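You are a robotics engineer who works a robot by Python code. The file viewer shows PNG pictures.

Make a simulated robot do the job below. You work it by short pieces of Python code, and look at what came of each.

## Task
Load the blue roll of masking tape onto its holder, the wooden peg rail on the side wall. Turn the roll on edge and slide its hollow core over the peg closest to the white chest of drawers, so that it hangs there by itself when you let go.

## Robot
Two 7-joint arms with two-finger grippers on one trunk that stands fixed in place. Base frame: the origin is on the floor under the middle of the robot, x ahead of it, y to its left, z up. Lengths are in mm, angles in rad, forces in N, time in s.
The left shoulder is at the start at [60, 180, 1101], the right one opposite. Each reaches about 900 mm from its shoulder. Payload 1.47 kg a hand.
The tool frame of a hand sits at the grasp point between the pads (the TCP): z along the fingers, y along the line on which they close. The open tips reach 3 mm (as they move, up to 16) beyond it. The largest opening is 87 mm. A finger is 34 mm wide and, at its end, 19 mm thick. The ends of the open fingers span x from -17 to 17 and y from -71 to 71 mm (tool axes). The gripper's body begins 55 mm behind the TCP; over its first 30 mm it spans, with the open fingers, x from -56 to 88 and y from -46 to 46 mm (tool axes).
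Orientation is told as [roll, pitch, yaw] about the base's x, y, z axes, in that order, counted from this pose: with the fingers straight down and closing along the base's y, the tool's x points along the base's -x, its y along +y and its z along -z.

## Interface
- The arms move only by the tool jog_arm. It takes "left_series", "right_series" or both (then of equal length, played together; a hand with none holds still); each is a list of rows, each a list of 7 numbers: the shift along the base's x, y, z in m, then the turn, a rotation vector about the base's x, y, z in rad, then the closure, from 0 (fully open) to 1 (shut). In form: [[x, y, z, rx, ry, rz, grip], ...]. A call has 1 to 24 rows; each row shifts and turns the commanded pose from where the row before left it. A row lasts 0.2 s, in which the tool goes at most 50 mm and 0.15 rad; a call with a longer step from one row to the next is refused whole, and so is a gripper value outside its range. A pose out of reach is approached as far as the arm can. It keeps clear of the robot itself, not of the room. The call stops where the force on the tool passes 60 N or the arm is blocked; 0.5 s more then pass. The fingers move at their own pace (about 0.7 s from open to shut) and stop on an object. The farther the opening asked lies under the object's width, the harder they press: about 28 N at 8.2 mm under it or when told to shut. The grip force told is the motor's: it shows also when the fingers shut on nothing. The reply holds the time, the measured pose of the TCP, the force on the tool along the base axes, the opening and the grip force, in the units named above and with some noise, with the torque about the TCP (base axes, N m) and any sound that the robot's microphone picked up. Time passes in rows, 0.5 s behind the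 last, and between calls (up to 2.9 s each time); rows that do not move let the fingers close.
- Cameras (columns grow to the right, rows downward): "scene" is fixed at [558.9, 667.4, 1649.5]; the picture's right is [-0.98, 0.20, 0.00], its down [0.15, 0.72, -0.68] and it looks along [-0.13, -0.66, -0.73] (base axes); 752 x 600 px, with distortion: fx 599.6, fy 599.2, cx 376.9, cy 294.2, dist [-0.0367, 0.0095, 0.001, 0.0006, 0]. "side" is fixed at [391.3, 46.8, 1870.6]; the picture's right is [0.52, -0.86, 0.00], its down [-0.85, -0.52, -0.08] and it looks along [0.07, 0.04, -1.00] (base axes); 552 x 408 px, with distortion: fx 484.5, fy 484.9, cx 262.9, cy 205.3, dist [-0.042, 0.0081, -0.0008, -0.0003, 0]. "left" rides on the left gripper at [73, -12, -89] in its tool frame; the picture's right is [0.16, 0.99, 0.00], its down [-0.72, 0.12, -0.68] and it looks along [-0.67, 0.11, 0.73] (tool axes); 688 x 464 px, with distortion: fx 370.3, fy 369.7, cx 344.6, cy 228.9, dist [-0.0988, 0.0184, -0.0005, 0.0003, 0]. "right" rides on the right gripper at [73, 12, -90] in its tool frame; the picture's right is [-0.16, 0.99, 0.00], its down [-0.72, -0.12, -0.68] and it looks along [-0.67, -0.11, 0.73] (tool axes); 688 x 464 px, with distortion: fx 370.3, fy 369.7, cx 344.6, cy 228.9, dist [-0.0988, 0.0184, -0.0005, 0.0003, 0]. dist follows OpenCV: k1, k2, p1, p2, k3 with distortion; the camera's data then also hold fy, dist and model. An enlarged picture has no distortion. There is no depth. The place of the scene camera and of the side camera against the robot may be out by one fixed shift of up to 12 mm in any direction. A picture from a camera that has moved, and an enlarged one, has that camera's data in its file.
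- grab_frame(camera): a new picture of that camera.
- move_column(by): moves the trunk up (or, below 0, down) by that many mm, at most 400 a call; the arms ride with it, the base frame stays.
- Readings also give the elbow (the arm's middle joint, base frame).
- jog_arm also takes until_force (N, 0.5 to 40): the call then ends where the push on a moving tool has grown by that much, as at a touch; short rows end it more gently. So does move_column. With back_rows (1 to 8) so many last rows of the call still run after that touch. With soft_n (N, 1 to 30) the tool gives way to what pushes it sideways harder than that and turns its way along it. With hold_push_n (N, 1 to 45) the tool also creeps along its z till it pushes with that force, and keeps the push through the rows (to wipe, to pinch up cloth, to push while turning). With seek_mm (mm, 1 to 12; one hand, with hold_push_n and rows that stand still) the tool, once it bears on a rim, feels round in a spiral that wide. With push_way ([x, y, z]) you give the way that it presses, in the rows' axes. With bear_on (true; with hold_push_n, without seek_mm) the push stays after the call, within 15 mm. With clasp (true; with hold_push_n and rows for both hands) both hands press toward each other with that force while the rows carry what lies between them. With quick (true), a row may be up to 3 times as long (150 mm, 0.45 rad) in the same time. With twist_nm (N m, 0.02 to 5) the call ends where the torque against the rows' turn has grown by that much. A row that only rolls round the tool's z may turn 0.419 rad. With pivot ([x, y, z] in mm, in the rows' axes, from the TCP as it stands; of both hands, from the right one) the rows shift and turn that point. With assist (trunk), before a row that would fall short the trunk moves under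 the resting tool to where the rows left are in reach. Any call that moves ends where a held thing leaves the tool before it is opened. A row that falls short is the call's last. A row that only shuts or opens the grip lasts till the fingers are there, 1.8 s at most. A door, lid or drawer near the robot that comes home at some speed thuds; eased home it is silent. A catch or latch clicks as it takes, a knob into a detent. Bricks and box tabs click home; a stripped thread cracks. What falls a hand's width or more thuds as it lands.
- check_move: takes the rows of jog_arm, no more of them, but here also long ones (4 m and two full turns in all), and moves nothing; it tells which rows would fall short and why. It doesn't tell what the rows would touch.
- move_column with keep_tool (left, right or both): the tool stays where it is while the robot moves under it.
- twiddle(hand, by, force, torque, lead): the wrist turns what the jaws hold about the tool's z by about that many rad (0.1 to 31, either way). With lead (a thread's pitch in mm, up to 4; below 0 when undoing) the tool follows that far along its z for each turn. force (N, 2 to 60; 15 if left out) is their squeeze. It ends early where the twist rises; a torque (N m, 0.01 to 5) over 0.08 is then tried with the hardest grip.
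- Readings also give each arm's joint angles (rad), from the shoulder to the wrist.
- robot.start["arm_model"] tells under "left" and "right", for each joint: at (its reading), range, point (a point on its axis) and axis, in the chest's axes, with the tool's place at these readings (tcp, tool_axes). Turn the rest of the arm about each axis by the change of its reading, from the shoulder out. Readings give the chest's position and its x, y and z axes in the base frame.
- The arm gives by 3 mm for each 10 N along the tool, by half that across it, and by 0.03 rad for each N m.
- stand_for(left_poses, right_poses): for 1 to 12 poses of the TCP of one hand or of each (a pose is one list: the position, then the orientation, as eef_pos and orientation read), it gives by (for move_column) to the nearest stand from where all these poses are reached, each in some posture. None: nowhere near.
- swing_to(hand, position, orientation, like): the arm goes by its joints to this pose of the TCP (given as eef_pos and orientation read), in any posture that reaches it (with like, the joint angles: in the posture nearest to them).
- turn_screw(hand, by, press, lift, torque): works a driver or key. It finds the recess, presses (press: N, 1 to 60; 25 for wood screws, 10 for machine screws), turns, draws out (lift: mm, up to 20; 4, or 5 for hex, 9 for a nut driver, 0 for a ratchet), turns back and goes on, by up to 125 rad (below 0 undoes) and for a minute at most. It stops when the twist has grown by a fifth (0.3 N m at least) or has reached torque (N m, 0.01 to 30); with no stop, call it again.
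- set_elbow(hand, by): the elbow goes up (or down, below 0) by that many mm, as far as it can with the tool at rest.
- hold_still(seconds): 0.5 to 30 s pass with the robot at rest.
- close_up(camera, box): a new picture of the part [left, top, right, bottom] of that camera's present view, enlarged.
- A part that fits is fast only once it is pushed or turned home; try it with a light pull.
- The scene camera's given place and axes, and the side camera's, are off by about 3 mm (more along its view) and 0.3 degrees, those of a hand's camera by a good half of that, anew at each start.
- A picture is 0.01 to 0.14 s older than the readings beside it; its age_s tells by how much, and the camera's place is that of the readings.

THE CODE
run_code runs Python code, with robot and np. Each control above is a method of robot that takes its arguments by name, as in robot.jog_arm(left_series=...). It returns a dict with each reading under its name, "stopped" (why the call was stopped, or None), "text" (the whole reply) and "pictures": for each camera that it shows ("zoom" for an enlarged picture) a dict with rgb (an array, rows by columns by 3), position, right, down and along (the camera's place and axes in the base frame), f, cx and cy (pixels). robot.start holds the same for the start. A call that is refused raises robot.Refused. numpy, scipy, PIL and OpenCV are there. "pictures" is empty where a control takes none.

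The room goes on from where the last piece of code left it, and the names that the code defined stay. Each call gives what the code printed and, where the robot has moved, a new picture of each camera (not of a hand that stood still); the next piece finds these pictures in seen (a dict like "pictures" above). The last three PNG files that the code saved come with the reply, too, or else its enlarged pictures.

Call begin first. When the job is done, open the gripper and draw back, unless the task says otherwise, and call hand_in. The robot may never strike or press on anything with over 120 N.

Request:
begin()

```text
The code runs in /workdir/runs/start0.
t: 0.0
left_eef_pos: [438.5, 320.0, 1221.9]
left_orientation: [0.001, -0.001, -0.001]
left_wrist_force: [-0.9, -0.4, -0.2]
left_ft_torque: [-0.03, 0.02, -0.01]
left_gripper_width: 86.8
left_finger_force: 0.1
left_joint angles: [0.094, 0.016, 0.035, 1.73, -0.356, 1.388, 0.005]
left_elbow: [102.8, 305.5, 1441.8]
right_eef_pos: [439.2, -150.0, 1230.2]
right_orientation: [0.001, 0.0, 0.0]
right_wrist_force: [0.0, -0.1, -0.6]
right_ft_torque: [-0.01, -0.02, 0.0]
right_gripper_width: 86.6
right_finger_force: 0.1
right_joint angles: [-0.246, 0.098, 0.112, 1.784, -0.344, 1.398, 0.44]
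right_elbow: [129.5, -282.7, 1445.3]
trunk travel left (down, up): [-100.0, 130.0]
chest position: [29.8, 0.1, 1100.2]
chest axes: [[1.0, 0.0004, 0.0], [-0.0004, 1.0, 0.0], [0.0, 0.0, 1.0]]
at 0 s; pictures: scene, right, left, side
```

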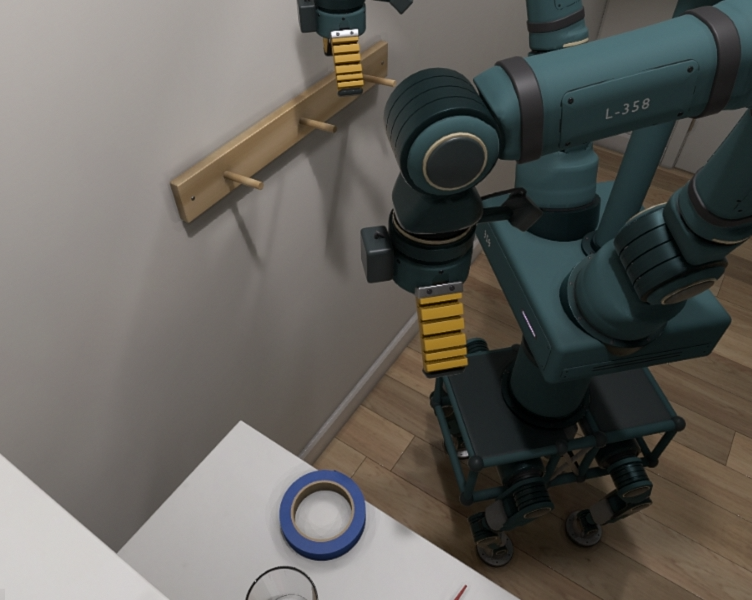

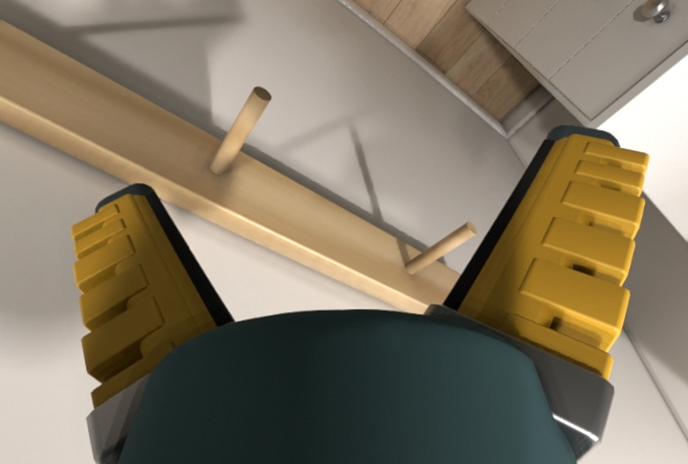

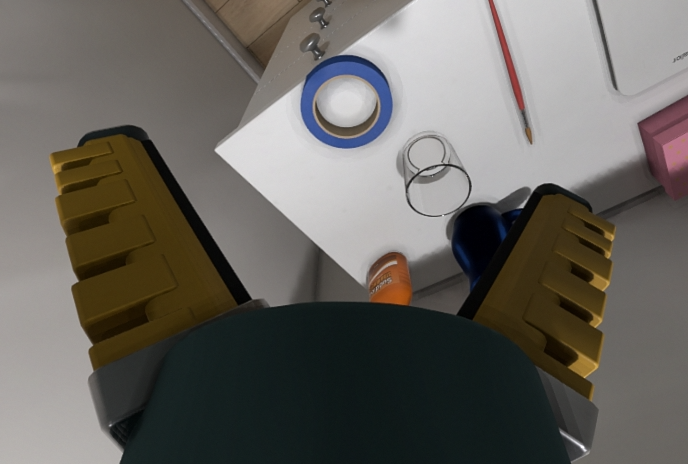

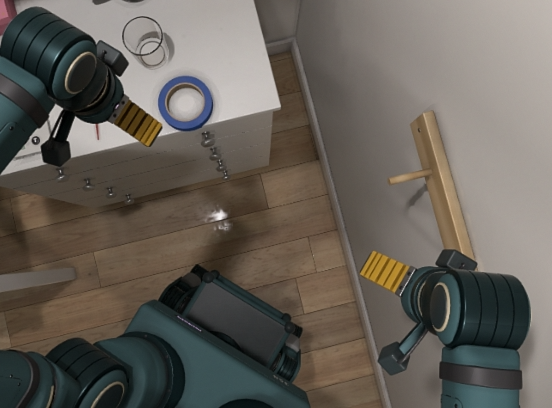

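```python
import numpy as np, cv2
from PIL import Image
S=robot.start
print(S.keys())
for k,p in S['pictures'].items():
    print(k,{a:(b if a!='rgb' else b.shape) for a,b in p.items()})
print(S['arm_model'])
```

```text
dict_keys(['stopped', 'text', 't', 'left_eef_pos', 'left_orientation', 'left_wrist_force', 'left_ft_torque', 'left_gripper_width', 'left_finger_force', 'left_joint angles', 'left_elbow', 'right_eef_pos', 'right_orientation', 'right_wrist_force', 'right_ft_torque', 'right_gripper_width', 'right_finger_force', 'right_joint angles', 'right_elbow', 'trunk travel left (down, up)', 'chest position', 'chest axes', 'pictures', 'arm_model'])
scene {'position': array([ 558.9,  667.4, 1649.5]), 'right': array([-0.9801,  0.1986,  0.    ]), 'down': array([ 0.146 ,  0.7202, -0.6782]), 'along': array([-0.1347, -0.6647, -0.7348]), 'f': 599.6, 'cx': 376.9, 'cy': 294.2, 'fy': 599.2, 'dist': array([-0.0367,  0.0095,  0.001 ,  0.0006,  0.    ]), 'model': 'radial', 'age_s': 0.029, 'rgb': (600, 752, 3)}
right {'position': array([ 366.6, -138.9, 1317.7]), 'right': array([ 1.575e-01,  9.875e-01, -5.000e-04]), 'down': array([ 0.723 , -0.115 ,  0.6813]), 'along': array([ 0.6727, -0.1076, -0.732 ]), 'f': 370.3, 'cx': 344.6, 'cy': 228.9, 'fy': 369.7, 'dist': array([-0.0988,  0.0184, -0.0005,  0.0003,  0.    ]), 'model': 'radial', 'age_s': 0.027, 'rgb': (464, 688, 3)}
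left {'position': array([ 367. ,  305.5, 1311.9]), 'right': array([-1.580e-01,  9.875e-01, -4.000e-04]), 'down': array([0.7238, 0.116 , 0.6801]), 'along': array([ 0.6717,  0.1071, -0.7331]), 'f': 370.3, 'cx': 344.6, 'cy': 228.9, 'fy': 369.7, 'dist': array([-0.0988,  0.0184, -0.0005,  0.0003,  0.    ]), 'model': 'radial', 'age_s': 0.04, 'rgb': (464, 688, 3)}
side {'position': array([ 391.3,   46.8, 1870.6]), 'right': array([ 0.5176, -0.8556,  0.    ]), 'down': array([-0.8527, -0.5158, -0.0835]), 'along': array([ 0.0715,  0.0432, -0.9965]), 'f': 484.5, 'cx': 262.9, 'cy': 205.3, 'fy': 484.9, 'dist': array([-0.042 ,  0.0081, -0.0008, -0.0003,  0.    ]), 'model': 'radial', 'age_s': 0.016, 'rgb': (408, 552, 3)}
{'left': {'at': [0.09442, 0.01536, 0.03543, 1.72945, -0.35605, 1.38736, 0.00541], 'range': [[-2.25147, 2.25147], [-1.46608, 2.05949], [-2.56563, 2.56563], [0.03491, 2.56563], [-2.86234, 2.86234], [-2.00713, 2.00713], [-3.00197, 3.00197]], 'point': [[30.0, 122.9, -155.6], [30.0, 179.7, 0.0], [31.7, 217.3, 102.5], [73.0, 306.9, 340.4], [185.2, 319.4, 355.4], [409.8, 318.3, 313.7], [409.8, 318.3, 243.7]], 'axis': [[0.0, 0.3429, 0.9394], [-0.0943, 0.9352, -0.3414], [-0.0152, -0.3442, -0.9388], [-0.0589, 0.9376, -0.3428], [-0.9832, 0.0049, 0.1824], [0.005, 1.0, 0.0], [0.0, 0.0001, 1.0]], 'slides': [False, False, False, False, False, False, False], 'tcp': [409.8, 318.3, 121.3], 'tool_axes': [[-1.0, -0.0005, 0.0], [-0.0005, 1.0, 0.0], [0.0, -0.0001, -1.0]]}, 'right': {'at': [-0.24539, 0.09809, 0.11118, 1.7839, -0.34331, 1.39783, 0.43947], 'range': [[-2.25147, 2.25147], [-1.46608, 2.05949], [-2.56563, 2.56563], [0.03491, 2.56563], [-2.86234, 2.86234], [-2.00713, 2.00713], [-3.00197, 3.00197]], 'point': [[30.0, -122.9, -155.6], [30.0, -179.7, 0.0], [40.4, -214.5, 103.0], [99.6,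 -282.3, 344.3], [206.3, -246.0, 360.6], [409.9, -150.2, 321.3], [409.9, -150.2, 251.3]], 'axis': [[0.0, 0.3429, -0.9394], [-0.2429, 0.9112, 0.3326], [0.095, -0.3189, 0.943], [-0.3485, 0.8767, 0.3316], [0.8913, 0.4195, -0.1722], [-0.4258, 0.9048, 0.0], [-0.0001, 0.0, -1.0]], 'slides': [False, False, False, False, False, False, False], 'tcp': [409.9, -150.2, 128.9], 'tool_axes': [[-1.0, -0.0005, 0.0001], [-0.0005, 1.0, 0.0], [-0.0001, 0.0, -1.0]]}}
at 0 s; pictures: none, as the robot has not moved
```

```python
from scipy.spatial.transform import Rotation as Rot
from scipy.optimize import least_squares
np.set_printoptions(precision=3,suppress=True,linewidth=160)
def Kd(p):
    K=np.array([[p['f'],0,p['cx']],[0,p.get('fy',p['f']),p['cy']],[0,0,1.]])
    d=np.array(p.get('dist',np.zeros(5)),float) if p.get('dist',None) is not None else np.zeros(5)
    return K,d
def ray(p,u,v):
    K,d=Kd(p)
    xy=cv2.undistortPointsIter(np.array([[[u,v]]],float),K,d,None,None,(3,100,1e-10))[0,0]
    r=xy[0]*np.array(p['right'])+xy[1]*np.array(p['down'])+np.array(p['along'])
    return np.array(p['position'],float),r/np.linalg.norm(r)
def proj(p,X):
    X=np.atleast_2d(np.array(X,float))-np.array(p['position'])
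    c=np.stack([X@np.array(p['right']),X@np.array(p['down']),X@np.array(p['along'])],1)
    K,d=Kd(p)
    return cv2.projectPoints(c,np.zeros(3),np.zeros(3),K,d)[0][:,0,:]
def tri(obs):
    A=np.zeros((3,3));b=np.zeros(3);R=[]
    for p,u,v in obs:
        o,r=ray(p,u,v);M=np.eye(3)-np.outer(r,r);A+=M;b+=M@o;R.append((o,M))
    X=np.linalg.solve(A,b)
    return X,[round(float(np.linalg.norm(M@(X-o))),1) for o,M in R]
def onz(p,u,v,z):
    o,r=ray(p,u,v);return o+r*(z-o[2])/r[2]
def save(p,name): Image.fromarray(p['rgb']).save(name)
def zoom(cam,box,name=None):
    z=robot.close_up(camera=cam,box=box)['pictures']['zoom']
    if name: save(z,name)
    return z
Z1=zoom('scene',[160,30,420,240],'z1.png')
Z2=zoom('side',[370,95,490,215],'z2.png')
Z3=zoom('right',[170,60,520,320],'z3.png')
print({a:(b if a!='rgb' else b.shape) for a,b in Z1.items()})
print(Z2['rgb'].shape,Z3['rgb'].shape)
```

```text
{'position': array([ 558.9,  667.4, 1649.5]), 'right': array([-0.98 ,  0.199,  0.   ]), 'down': array([ 0.146,  0.72 , -0.678]), 'along': array([-0.135, -0.665, -0.735]), 'f': 1681.2, 'cx': 623.2, 'cy': 751.1, 'age_s': 0.029, 'rgb': (599, 752, 3)}
(411, 552, 3) (459, 688, 3)
at 0 s; pictures: z1.png, z2.png, z3.png
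```

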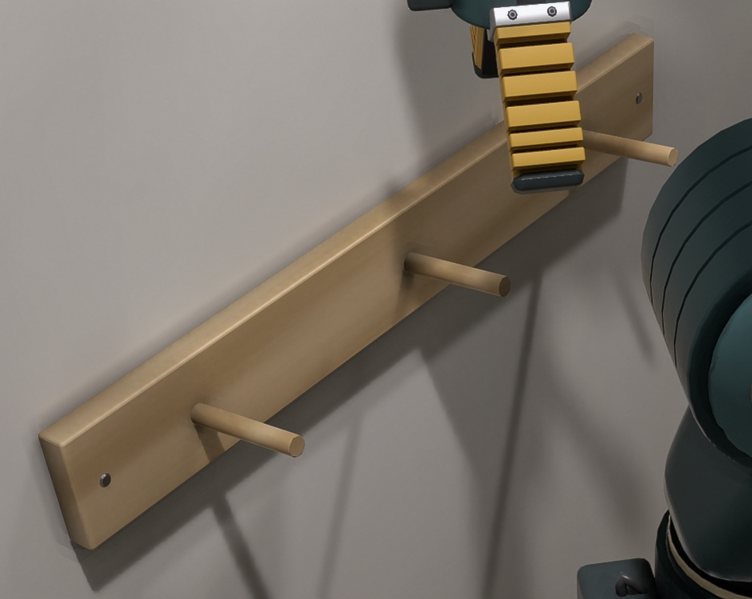

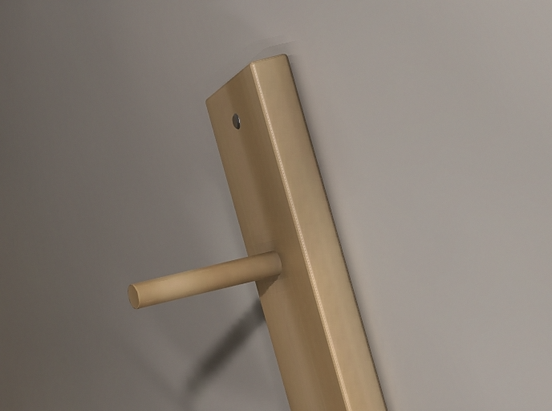

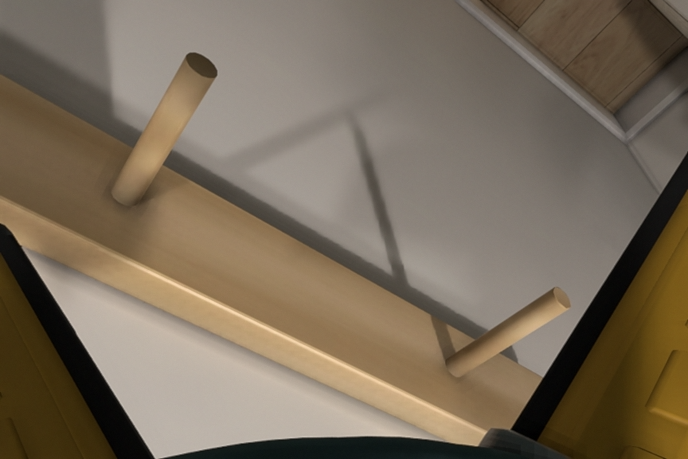

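```python
tip,e=tri([(Z1,297,446),(Z2,133,296),(Z3,562,298)]);print('tip',tip,e)
root,e=tri([(Z1,198,413),(Z2,277,263),(Z3,454,368)]);print('root',root,e)
print(tip-root,np.linalg.norm(tip-root))
tip2,e=tri([(Z1,504,286),(Z3,201,66)]);print('tip2',tip2,e)
root2,e=tri([(Z1,411,262),(Z3,127,195)]);print('root2',root2,e)
print(root-root2,tip2-root2)
print(tri([(Z1,105,480),(Z2,236,121)]))
print(tri([(Z1,63,446),(Z2,252,63)]),tri([(Z1,39,433),(Z2,287,54)]),tri([(Z1,91,549),(Z2,206,101)]))
Z4=zoom('scene',[250,450,400,580],'z1.png')
Z5=zoom('side',[110,10,240,150],'z2.png')
Z6=zoom('left',[280,30,480,230],'z3.png')
```

```text
tip [ 582.468  -71.551 1104.684] [3.1, 1.1, 4.1]
root [ 634.12  -123.055 1096.432] [3.1, 1.3, 4.1]
[-51.652  51.503   8.252] 73.40730786053143
tip2 [ 450.575 -203.478 1104.149] [4.1, 4.1]
root2 [ 501.521 -254.245 1095.539] [3.7, 3.7]
[132.599 131.191   0.893] [-50.946  50.767   8.61 ]
(array([ 684.472,  -73.569, 1098.633]), [1.1, 1.1])
(array([ 698.394,  -61.141, 1132.047]), [0.4, 0.4]) (array([ 710.011,  -72.624, 1133.342]), [0.6, 0.6]) (array([ 698.945,  -61.115, 1064.255]), [1.5, 1.5])
at 0 s; pictures: z1.png, z2.png, z3.png
```

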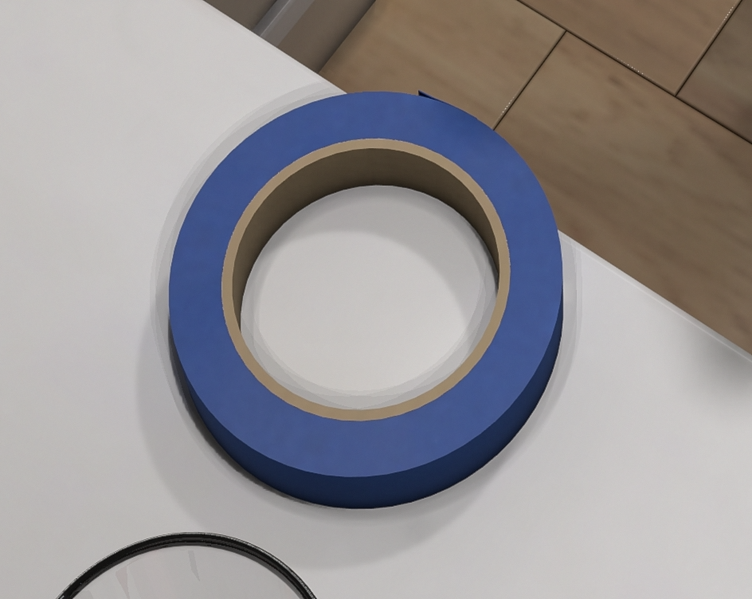

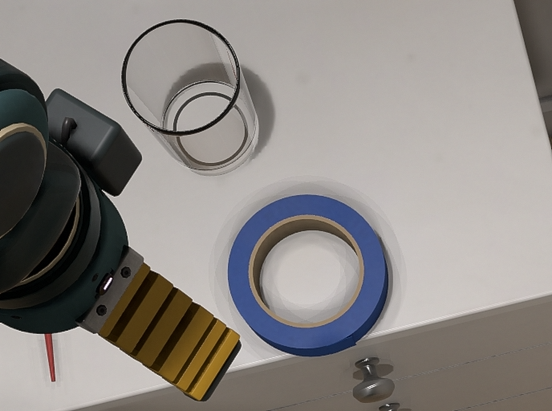

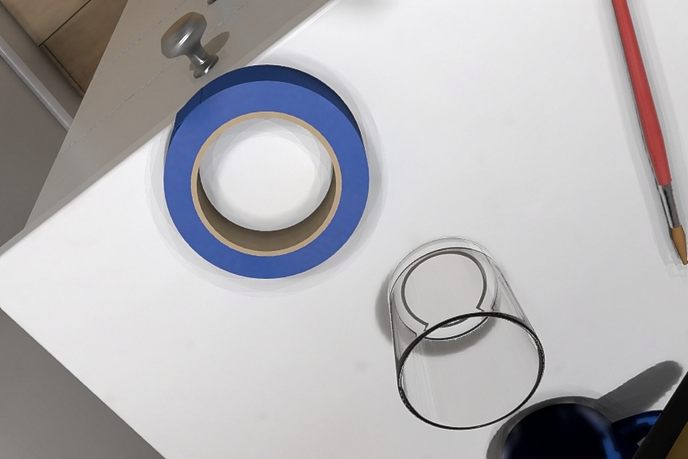

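```python
def circ_fit(obs,x0):
    # obs: list of (pic, pts, idx of radius, dz idx)
    def res(x):
        r=[]
        for p,pts,k in obs:
            for u,v in pts:
                X=onz(p,u,v,x[2]); r.append(np.hypot(X[0]-x[0],X[1]-x[1])-x[3+k])
        return r
    s=least_squares(res,x0);return s.x,s.fun
obs=[(Z4,[(169,290),(562,280),(372,92),(360,477)],0),(Z4,[(233,285),(499,275),(372,148),(360,410)],1),
(Z5,[(228,268),(386,270),(306,194),(306,348)],0),(Z5,[(253,270),(361,272),(306,219),(306,324)],1),
(Z6,[(164,180),(369,180),(266,81),(266,278)],0),(Z6,[(197,184),(336,184),(266,117),(266,251)],1)]
x,f=circ_fit(obs,[580,380,850,55,38]);print(x,f)
for p,pts,k in obs: 
    print([onz(p,u,v,x[2]) for u,v in pts])
# table corner
print('corner',tri([(S['pictures']['scene'],240,421),(S['pictures']['side'],280,108),(S['pictures']['left'],215,150)]))
print('glass rim',tri([(Z5,181,77),(Z6,471,371)]))
print('glass bottom',tri([(Z5,210,128),(Z6,444,288)]))
```

```text
[562.699 338.772 883.793  56.418  38.434] [ 2.13  -2.289  0.941 -0.938  1.861 -2.436  1.081 -1.     1.378 -0.707  1.374 -1.244  1.347 -0.672  0.895 -0.707 -0.317  0.225  2.078 -2.631 -0.368  0.193
  2.259 -2.453]
[array([620.671, 330.583, 883.793]), array([509.764, 350.078, 883.793]), array([555.194, 281.906, 883.793]), array([574.133, 393.06 , 883.793])]
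[array([602.544, 332.769, 883.793]), array([527.251, 345.039, 883.793]), array([557.679, 299.577, 883.793]), array([571.665, 375.116, 883.793])]
[array([535.587, 389.815, 883.793]), array([593.023, 292.037, 883.793]), array([610.824, 370.77 , 883.793]), array([515.006, 311.031, 883.793])]
[array([543.63 , 373.685, 883.793]), array([582.492, 306.613, 883.793]), array([595.147, 360.996, 883.793]), array([529.821, 320.268, 883.793])]
[array([564.727, 282.708, 883.793]), array([547.027, 393.204, 883.793]), array([504.963, 329.371, 883.793]), array([615.779, 347.46 , 883.793])]
[array([564.142, 300.733, 883.793]), array([552.099, 375.916, 883.793]), array([522.533, 332.239, 883.793]), array([598.206, 344.591, 883.793])]
corner (array([664.164, 166.13 , 856.295]), [4.0, 2.8, 1.5])
glass rim (array([623.353, 467.304, 941.206]), [1.1, 1.1])
glass bottom (array([622.716, 466.501, 854.314]), [1.8, 1.8])
at 0 s; pictures: none, as the robot has not moved
```

```python
P0=S['pictures']
n=np.array([-1,1,0])/2**.5; m=np.array([1,1,0])/2**.5
print('chest front m',np.array([664,166,0])@m,'roll m',np.array([562,339,0])@m)
for z in [1000,1100,1200,1300,1400,1500]:
    a=onz(P0['scene'],0,455,z);b=onz(P0['scene'],169,599,z)
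    print(z,a,b,a@m,b@m,a@n,b@n,proj(P0['side'],[a,b]).round())
R0=np.diag([-1.,1,-1])
def Rm(rpy): return Rot.from_euler('xyz',rpy).as_matrix()@R0
def rpy_of(R): return Rot.from_matrix(R@R0.T).as_euler('xyz')
def frame(y,z):
    z=np.array(z,float);z/=np.linalg.norm(z);y=np.array(y,float);y-=z*(y@z);y/=np.linalg.norm(y)
    return np.stack([np.cross(y,z),y,z],1)
up=np.array([0,0,1.])
for ang in [0,45,90]:
    y=m*np.cos(np.radians(ang))+up*np.sin(np.radians(ang))
    R=frame(y,-n);c=np.array([612,-101,1075.]);t=c-47*R[:,1]
    poses=[[562,292,868,0,0,0],list(t+n*120)+list(rpy_of(R)),list(t)+list(rpy_of(R))]
    print(ang,t,rpy_of(R),robot.stand_for(left_poses=[[float(v) for v in q] for q in poses])['text'])
```

```text
chest front m 586.8986283848344 roll m 637.1032098490792
1000 [ 934.195  246.644 1000.   ] [ 729.511  449.34  1000.   ] 834.9790098821325 833.5735544163516 -486.1723722527829 -198.11132634650392 [[320. -53.]
 [173. -19.]]
1100 [ 876.413  311.425 1100.   ] [ 703.243  482.913 1100.   ] 839.9283610579495 838.7392959641132 -399.50671282067776 -155.79686720789823 [[277. -80.]
 [138. -47.]]
1200 [ 818.631  376.207 1200.   ] [ 676.975  516.487 1200.   ] 844.8777122337663 843.9050375118749 -312.84105338857256 -113.48240806929245 [[ 222. -115.]
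 [  92.  -84.]]
1300 [ 760.849  440.988 1300.   ] [ 650.707  550.06  1300.   ] 849.827063409583 849.0707790596364 -226.17539395646727 -71.16794893068675 [[ 150. -160.]
 [  33. -131.]]
1400 [ 703.066  505.77  1400.   ] [ 624.439  583.634 1400.   ] 854.7764145854001 854.236520607398 -139.50973452436213 -28.853489792080968 [[  51. -220.]
 [ -48. -196.]]
1500 [ 645.284  570.552 1500.   ] [ 598.171  617.208 1500.   ] 859.7257657612168 859.4022621551596 -52.84407509225693 13.46096934652481 [[ -94. -309.]
 [-167. -291.]]
solution.py:74: UserWarning: Gimbal lock detected. Setting third angle to zero since it is not possible to uniquely determine all angles.
0 [ 578.766 -134.234 1075.   ] [-0.785 -1.571  0.   ] by: 0.0
45 [ 588.5   -124.5   1041.766] [ 1.571 -0.785 -2.356] by: 0.0
90 [ 612. -101. 1028.] [ 1.571  0.    -2.356] by: 0.0
at 0 s; pictures: scene, side
```

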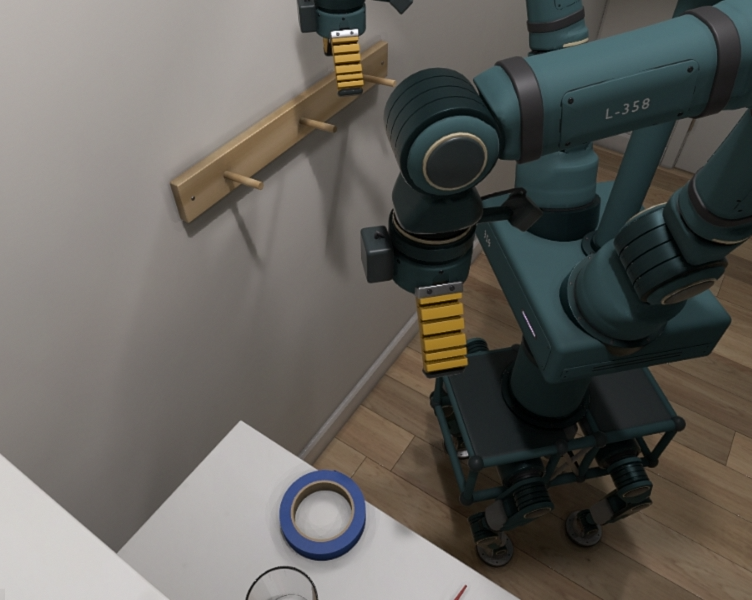

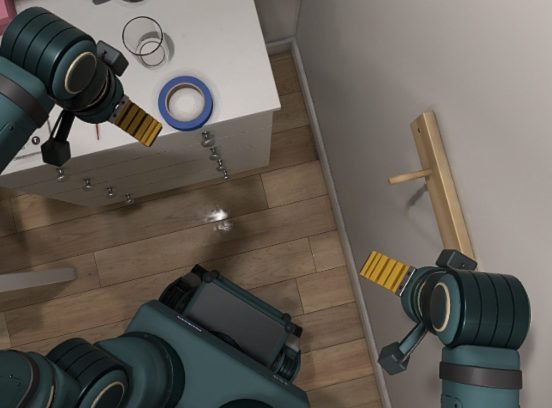

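```python
import warnings; warnings.filterwarnings('ignore')
last=dict(S)
grip={'left':0.0,'right':0.0}
def pose(h): return np.array(last[h+'_eef_pos'],float),Rm(last[h+'_orientation'])
def upd(r):
    for k,v in r.items():
        if k.startswith('left_') or k.startswith('right_'): last[k]=v
    return r
def rows_to(h,p=None,R=None,g=None,step=25,rstep=0.08,nmin=1,frm=None):
    p0,Rc=pose(h) if frm is None else frm
    d=np.zeros(3) if p is None else np.array(p,float)-p0
    rv=np.zeros(3) if R is None else Rot.from_matrix(R@Rc.T).as_rotvec()
    N=int(max(nmin,np.ceil(np.linalg.norm(d)/step),np.ceil(np.linalg.norm(rv)/rstep)))
    g=grip[h] if g is None else g
    return [[float(v) for v in list(d/N/1000)+list(rv/N)+[g]] for _ in range(N)]
def show(r,h):
    print('stopped',r['stopped'],'| t',r.get('t'))
    for k in ['eef_pos','orientation','wrist_force','ft_torque','gripper_width','finger_force','joint angles','elbow']:
        print('  ',h,k,r.get(h+'_'+k))
    extra=[l for l in r['text'].split('\n') if not l.startswith(('left_','right_','t:','chest','trunk'))]
    print('  ',extra)
def run(h,rows,quiet=False,**kw):
    r=None
    for i in range(0,len(rows),24):
        r=upd(robot.jog_arm(**{h+'_series':rows[i:i+24]},**kw)); grip[h]=rows[i:i+24][-1][6]
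        if r['stopped']: break
    if not quiet: show(r,h)
    return r
def chk(h,rows): print(robot.check_move(**{h+'_series':rows[:24]})['text'])
rr=rows_to('right',[360,-190,1235],Rm([0,-0.44,0.49]))
chk('right',rr)
rl=rows_to('left',[530,300,1020],Rm([0,0,0]))
chk('left',rl)
```

```text
every row is in reach
every row is in reach
at 0 s; pictures: scene, side
```

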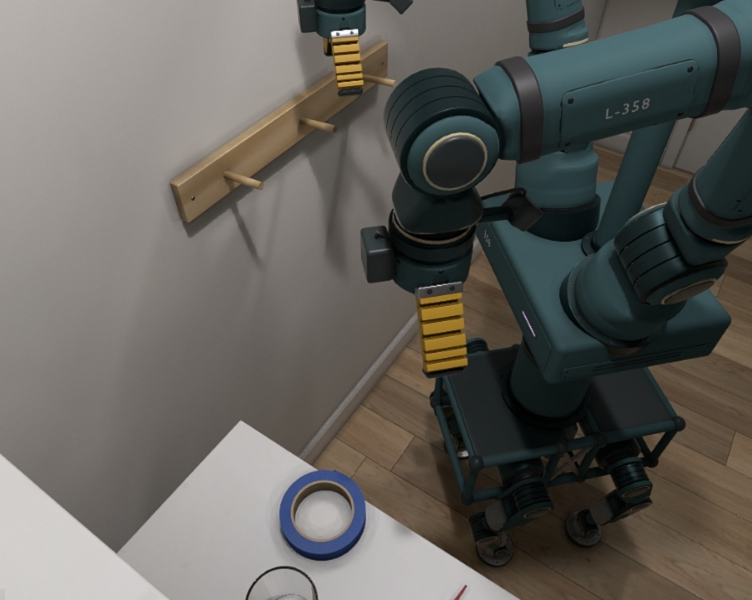

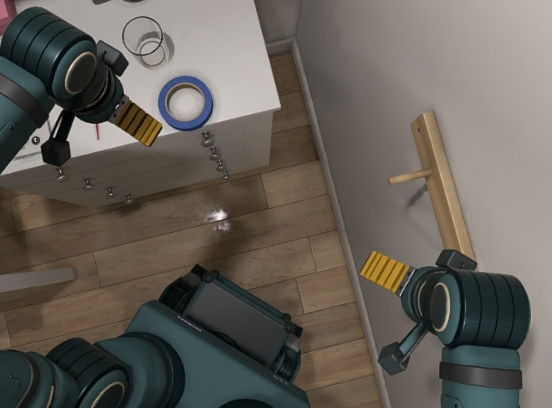

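```python
r=run('right',rr)
r=run('left',rl)
```

```text
stopped None | t 2.3
   right eef_pos [361.3, -188.9, 1234.4]
   right orientation [-0.006, -0.44, 0.491]
   right wrist_force [-0.4, 0.0, -0.7]
   right ft_torque [-0.03, -0.01, 0.02]
   right gripper_width 86.6
   right finger_force 0.1
   right joint angles [-0.276, -0.375, -0.007, 2.199, -0.272, 0.988, -0.178]
   right elbow [-34.8, -325.9, 1421.8]
   ["right joints allow a turn about the tool's z of: [4.014, -3.84]"]
stopped None | t 4.6
   left eef_pos [530.7, 299.8, 1020.4]
   left orientation [0.001, 0.001, 0.001]
   left wrist_force [0.2, -0.5, -0.2]
   left ft_torque [-0.01, 0.01, 0.0]
   left gripper_width 86.8
   left finger_force 0.1
   left joint angles [0.14, 0.426, -0.023, 1.78, -0.426, 0.925, 0.101]
   left elbow [241.1, 311.7, 1390.6]
   ["left joints allow a turn about the tool's z of: [3.491, -4.014]"]
at 5 s; pictures: scene, right, left, side
```

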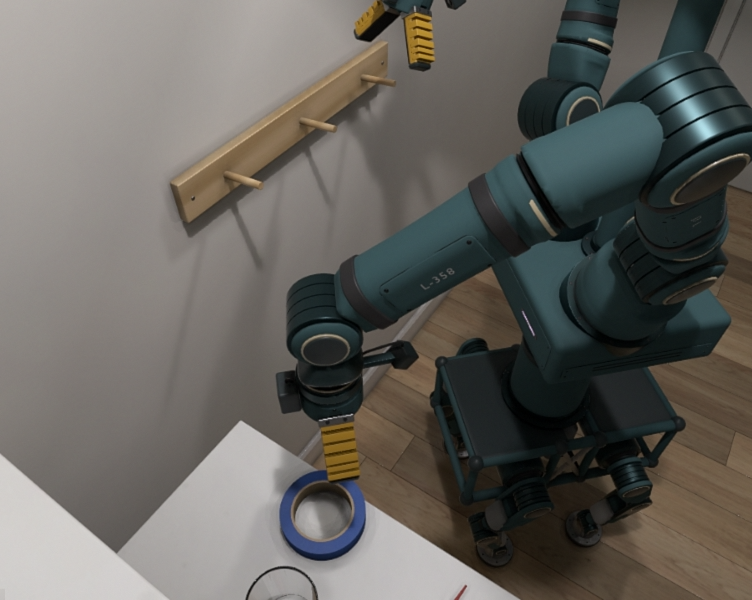

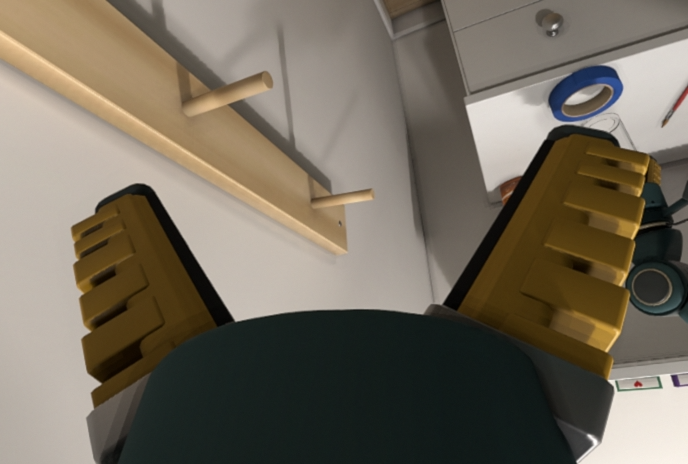

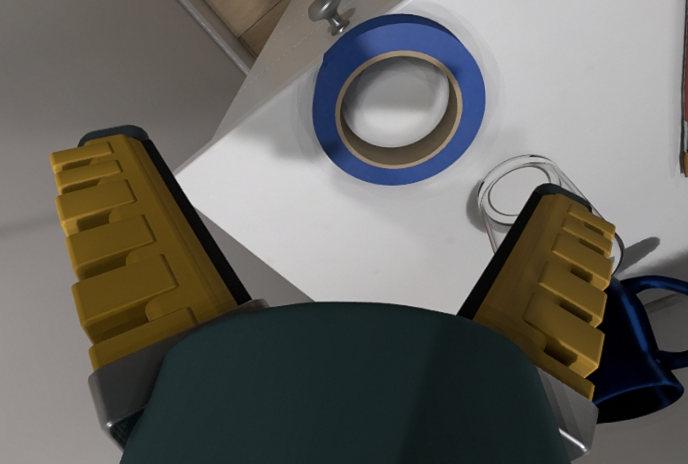

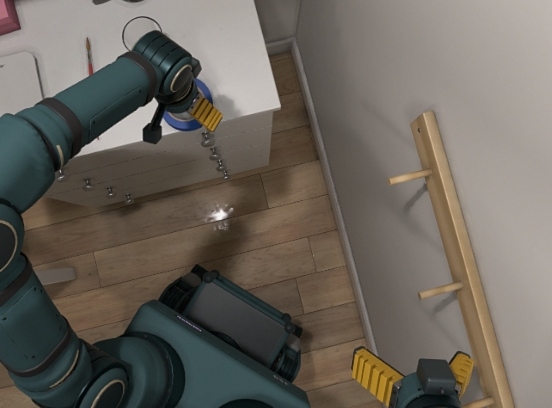

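```python
Z7=zoom('left',[290,0,510,200],'z1.png')
Z8=zoom('right',[290,160,400,260],'z2.png')
Z9=zoom('right',[530,50,640,140],'z3.png')
```

```text
at 5 s; pictures: z1.png, z2.png, z3.png
```

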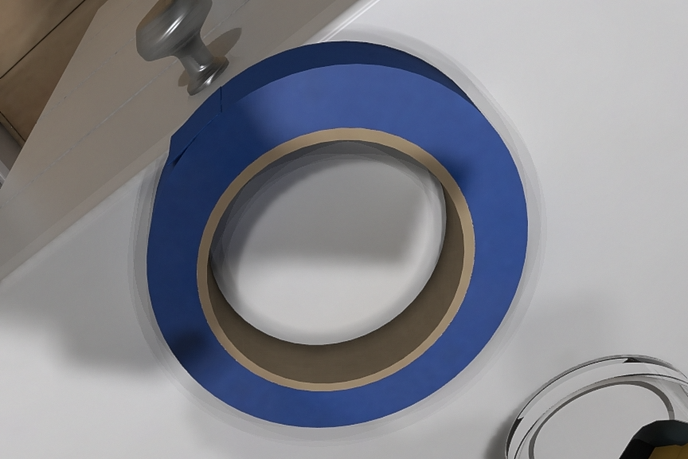

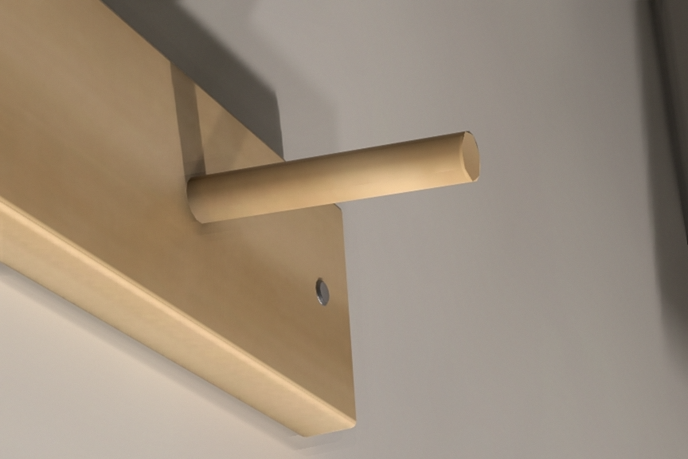

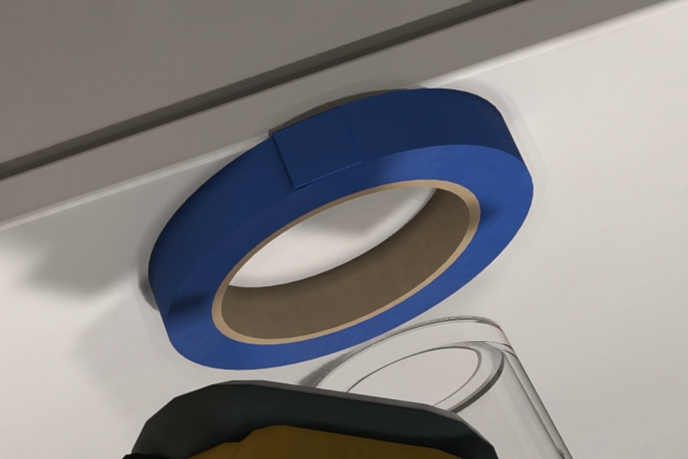

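```python
def hole_contour(z):
    im=z['rgb'].astype(int)
    blue=((im[...,2]-im[...,0])>15).astype(np.uint8)
    cs,h=cv2.findContours(blue,cv2.RETR_CCOMP,cv2.CHAIN_APPROX_NONE)
    inner=[c for c,hh in zip(cs,h[0]) if hh[3]>=0]
    c=max(inner,key=cv2.contourArea)[:,0,:].astype(float)
    return c[::max(1,len(c)//40)]
C={k:hole_contour(z) for k,z in dict(Z4=Z4,Z5=Z5,Z6=Z6,Z7=Z7,Z9=Z9).items()}
for ks in [('Z6','Z7'),('Z6','Z7','Z9'),('Z7','Z9'),('Z4','Z5'),('Z4','Z5','Z6','Z7','Z9')]:
    x,f=circ_fit([(globals()[k],C[k],0) for k in ks],[562,339,880,41]);print(ks,x,np.std(f))
for k in C:
    for z in [875,880,885]:
        P=np.array([onz(globals()[k],u,v,z) for u,v in C[k]])
        s=least_squares(lambda x:np.hypot(P[:,0]-x[0],P[:,1]-x[1])-x[2],[562,339,41]);print(k,z,s.x)
print(tri([(Z8,470,157),(Z3,562,298),(Z1,297,446),(Z2,133,296)]))
print(tri([(Z8,470,157),(Z3,562,298)]))
print(tri([(Z8,197,200),(Z3,454,368),(Z1,198,413),(Z2,277,263)]))
```

```text
('Z6', 'Z7') [556.487 338.047 891.572  40.563] 0.467380613073987
('Z6', 'Z7', 'Z9') [557.936 338.99  886.579  41.341] 1.0165686499671927
('Z7', 'Z9') [557.551 339.932 886.052  41.408] 0.7763179948601615
('Z4', 'Z5') [563.403 339.407 888.223  41.541] 1.0197886345517728
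('Z4', 'Z5', 'Z6', 'Z7', 'Z9') [560.707 339.477 885.236  41.697] 2.10910412355127
Z4 875 [564.907 333.403  42.085]
Z4 880 [564.869 335.559  41.813]
Z4 885 [564.83  337.715  41.542]
Z5 875 [564.334 343.685  42.254]
Z5 880 [563.465 342.194  42.042]
Z5 885 [562.596 340.703  41.83 ]
Z6 875 [564.381 339.037  42.446]
Z6 880 [562.122 338.654  41.96 ]
Z6 885 [559.863 338.27   41.474]
Z7 875 [563.435 342.178  43.31 ]
Z7 880 [561.202 341.024  42.391]
Z7 885 [558.969 339.87   41.471]
Z9 875 [564.587 356.138  42.701]
Z9 880 [560.898 349.009  42.179]
Z9 885 [557.208 341.879  41.656]
(array([ 582.002,  -71.005, 1103.687]), [3.2, 3.0, 4.3, 2.0])
(array([ 580.441,  -69.167, 1101.699]), [0.1, 0.1])
(array([ 633.807, -122.575, 1095.319]), [3.2, 3.0, 4.2, 2.2])
at 5 s; pictures: none, as the robot has not moved
```

```python
for (u,v),(u2,v2),z in [((330,344),(325,383),Z7),((372,185),(372,148),Z4),((310,283),(320,332),Z9)]:
    o,rr_=ray(z,u,v)
    top=onz(z,u2,v2,886)
    c=np.array([559,339.5]) if z is not Z4 else np.array([564.8,338.1])
    rad=np.linalg.norm(top[:2]-c)
    s=least_squares(lambda t:np.linalg.norm((o+rr_*t[0])[:2]-c)-rad,[np.linalg.norm(top-o)+20]);print(rad,o+rr_*s.x[0])
r=run('left',rows_to('left',[559,294,930],Rm([0,0,0]),g=0.5,step=15)+[[0,0,0,0,0,0,0.5]]*2)
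```

```text
37.62274563307423 [594.893 350.775 861.529]
38.132766717524504 [559.293 300.367 861.016]
37.46422576559009 [582.825 368.413 863.781]
stopped None | t 6.5
   left eef_pos [558.6, 292.6, 930.4]
   left orientation [0.001, 0.001, 0.001]
   left wrist_force [1.3, -0.2, -0.1]
   left ft_torque [-0.02, -0.01, -0.02]
   left gripper_width 44.9
   left finger_force 4.1
   left joint angles [0.155, 0.632, -0.054, 1.728, -0.459, 0.768, 0.134]
   left elbow [305.1, 311.2, 1344.8]
   ["left joints allow a turn about the tool's z of: [3.491, -4.014]"]
at 6 s; pictures: scene, left, side
```

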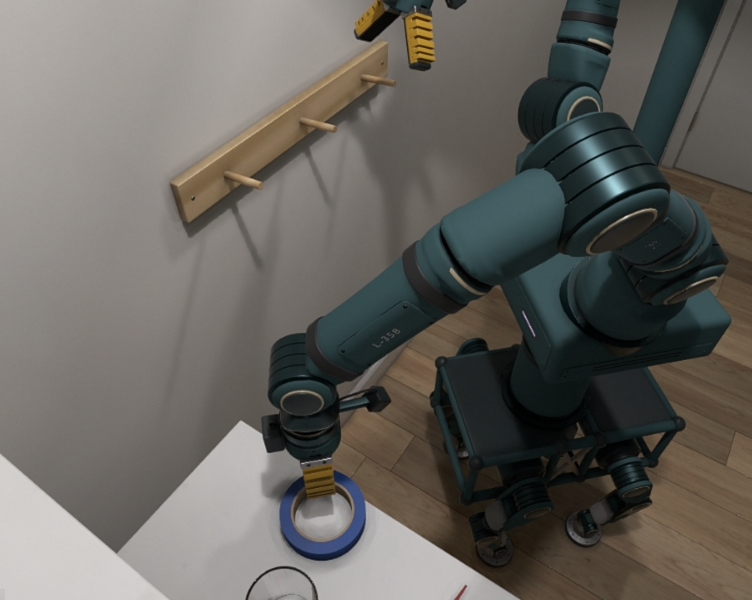

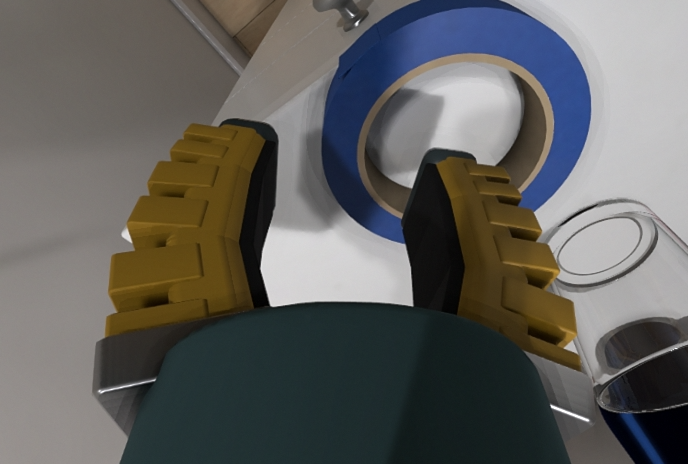

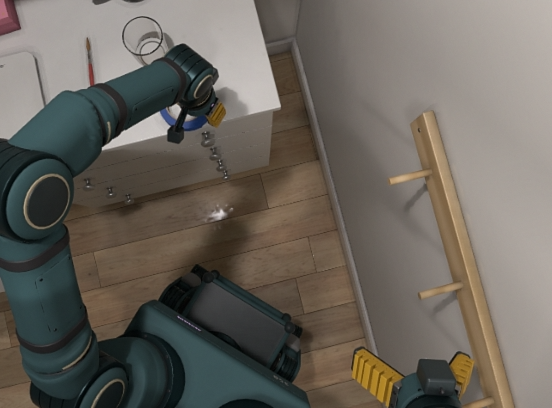

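```python
Z10=zoom('left',[300,0,620,260],'z1.png')
def core_edge(z):
    im=z['rgb'].astype(int)
    blue=((im[...,2]-im[...,0])>15)
    tan=((im[...,0]-im[...,2])>15)&(im[...,2]>0.5*im[...,0])
    k=np.ones((3,3),np.uint8)
    e=(cv2.dilate(blue.astype(np.uint8),k)>0)&(cv2.dilate(tan.astype(np.uint8),k)>0)
    v,u=np.nonzero(e);return np.stack([u,v],1).astype(float)
E=core_edge(Z10);E=E[::max(1,len(E)//150)]
for z in [883,886,889]:
    P=np.array([onz(Z10,u,v,z) for u,v in E])
    s=least_squares(lambda x:np.hypot(P[:,0]-x[0],P[:,1]-x[1])-x[2],[559,339,41],loss='cauchy',f_scale=0.5);print(z,s.x,np.median(abs(s.fun)))
Z11=zoom('scene',[250,420,400,570],'z2.png')
```

```text
883 [560.393 339.858  42.083] 0.09113430587083116
886 [558.777 338.547  41.17 ] 0.08916850104407814
889 [557.161 337.236  40.256] 0.08720300924452928
at 6 s; pictures: z1.png, z2.png
```

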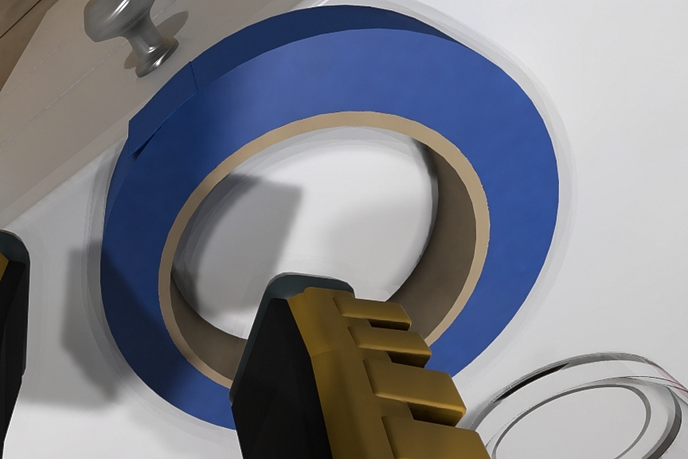

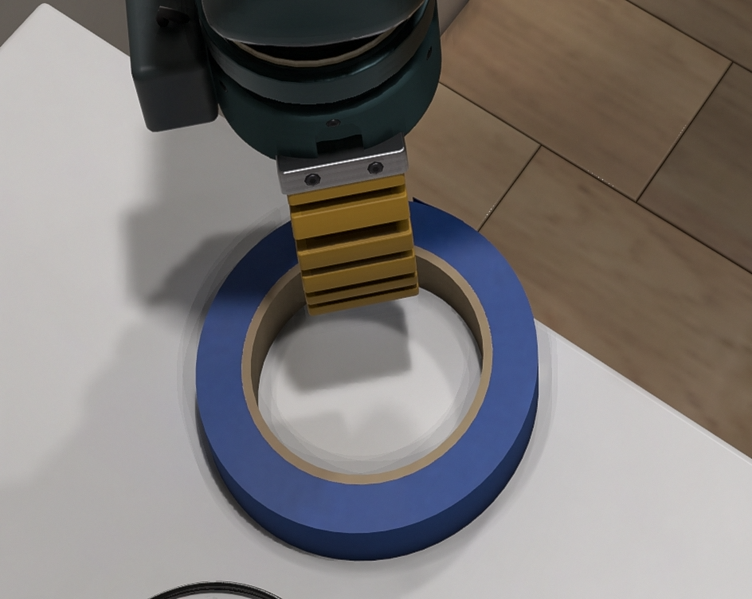

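```python
r=run('left',rows_to('left',[559,293.5,880],Rm([0,0,0]),step=5),until_force=5)
```

```text
stopped None | t 9.1
   left eef_pos [559.6, 293.8, 878.4]
   left orientation [0.001, 0.001, -0.001]
   left wrist_force [-0.1, 0.0, -0.2]
   left ft_torque [-0.02, 0.0, 0.01]
   left gripper_width 44.9
   left finger_force 4.4
   left joint angles [0.173, 0.73, -0.079, 1.724, -0.478, 0.667, 0.147]
   left elbow [325.8, 310.6, 1314.3]
   ["left joints allow a turn about the tool's z of: [3.491, -4.014]"]
at 9 s; pictures: scene, left, side
```

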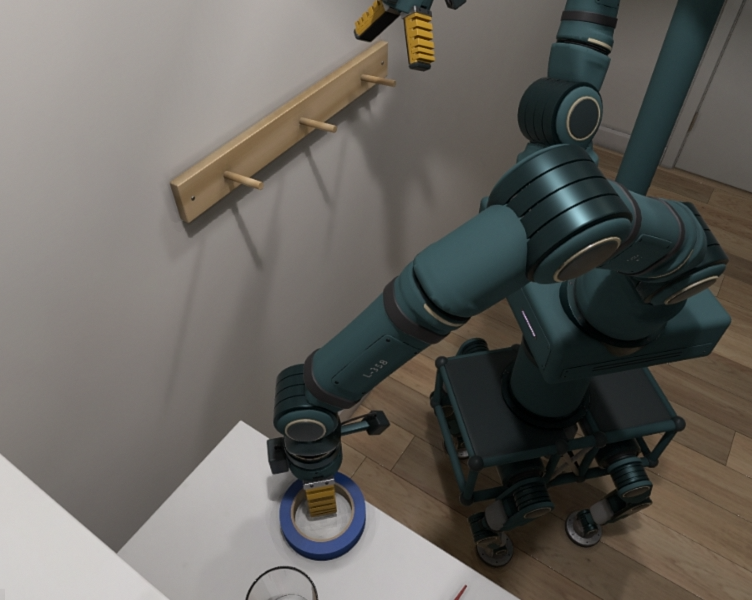

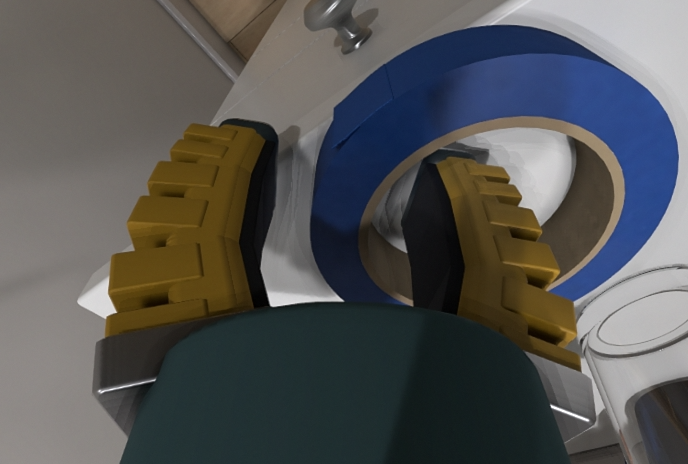

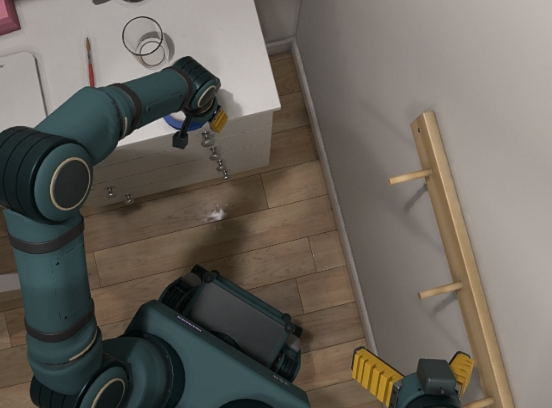

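```python
r=run('left',[[0,0,0.0005,0,0,0,0.58]]+[[0,0,0,0,0,0,g] for g in [0.66,0.72,0.78,0.85,1.0,1.0,1.0]])
```

```text
stopped None | t 12.2
   left eef_pos [559.1, 293.4, 881.3]
   left orientation [-0.001, 0.001, -0.001]
   left wrist_force [0.0, 0.5, 4.7]
   left ft_torque [-0.02, -0.02, 0.02]
   left gripper_width 10.1
   left finger_force 30.0
   left joint angles [0.175, 0.724, -0.075, 1.723, -0.476, 0.672, 0.145]
   left elbow [326.7, 310.4, 1314.9]
   ["left joints allow a turn about the tool's z of: [3.491, -4.014]"]
at 12 s; pictures: scene, left, side
```

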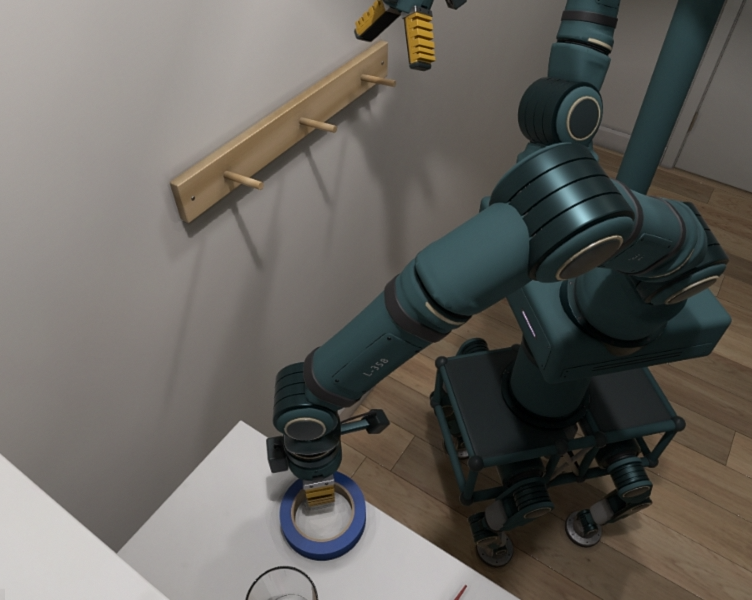

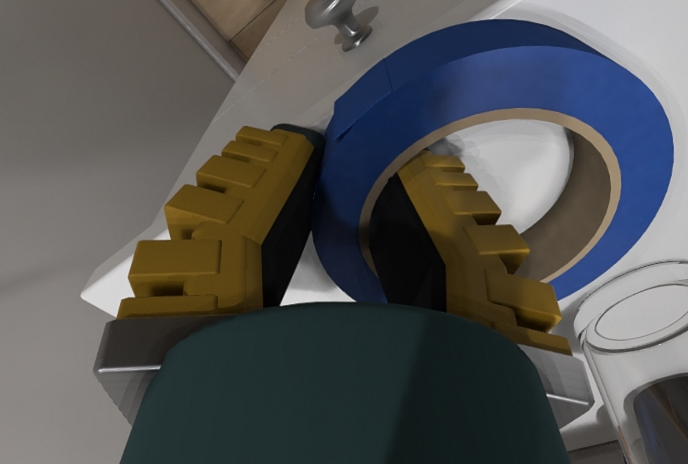

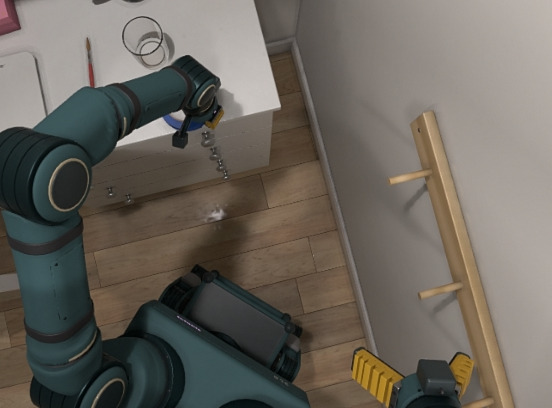

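```python
r=run('left',[[0,0,0.003,0,0,0,1.0]]*3+[[0,0,0.008,0,0,0,1.0]]*2+[[0,0,0,0,0,0,1.0]]*3)
Z12=zoom('left',[220,0,688,320],'z1.png')
Z13=zoom('right',[520,40,660,160],'z2.png')
Z14=zoom('scene',[250,420,400,570],'z3.png')
```

```text
stopped None | t 13.9
   left eef_pos [559.2, 293.7, 904.5]
   left orientation [-0.003, 0.002, 0.001]
   left wrist_force [0.3, -0.5, -0.8]
   left ft_torque [-0.07, 0.02, 0.01]
   left gripper_width 7.9
   left finger_force 26.1
   left joint angles [0.166, 0.679, -0.066, 1.726, -0.463, 0.716, 0.133]
   left elbow [316.7, 310.1, 1330.0]
   ["left joints allow a turn about the tool's z of: [3.491, -4.014]"]
at 14 s; pictures: scene, left, side, z1.png, z2.png, z3.png
```

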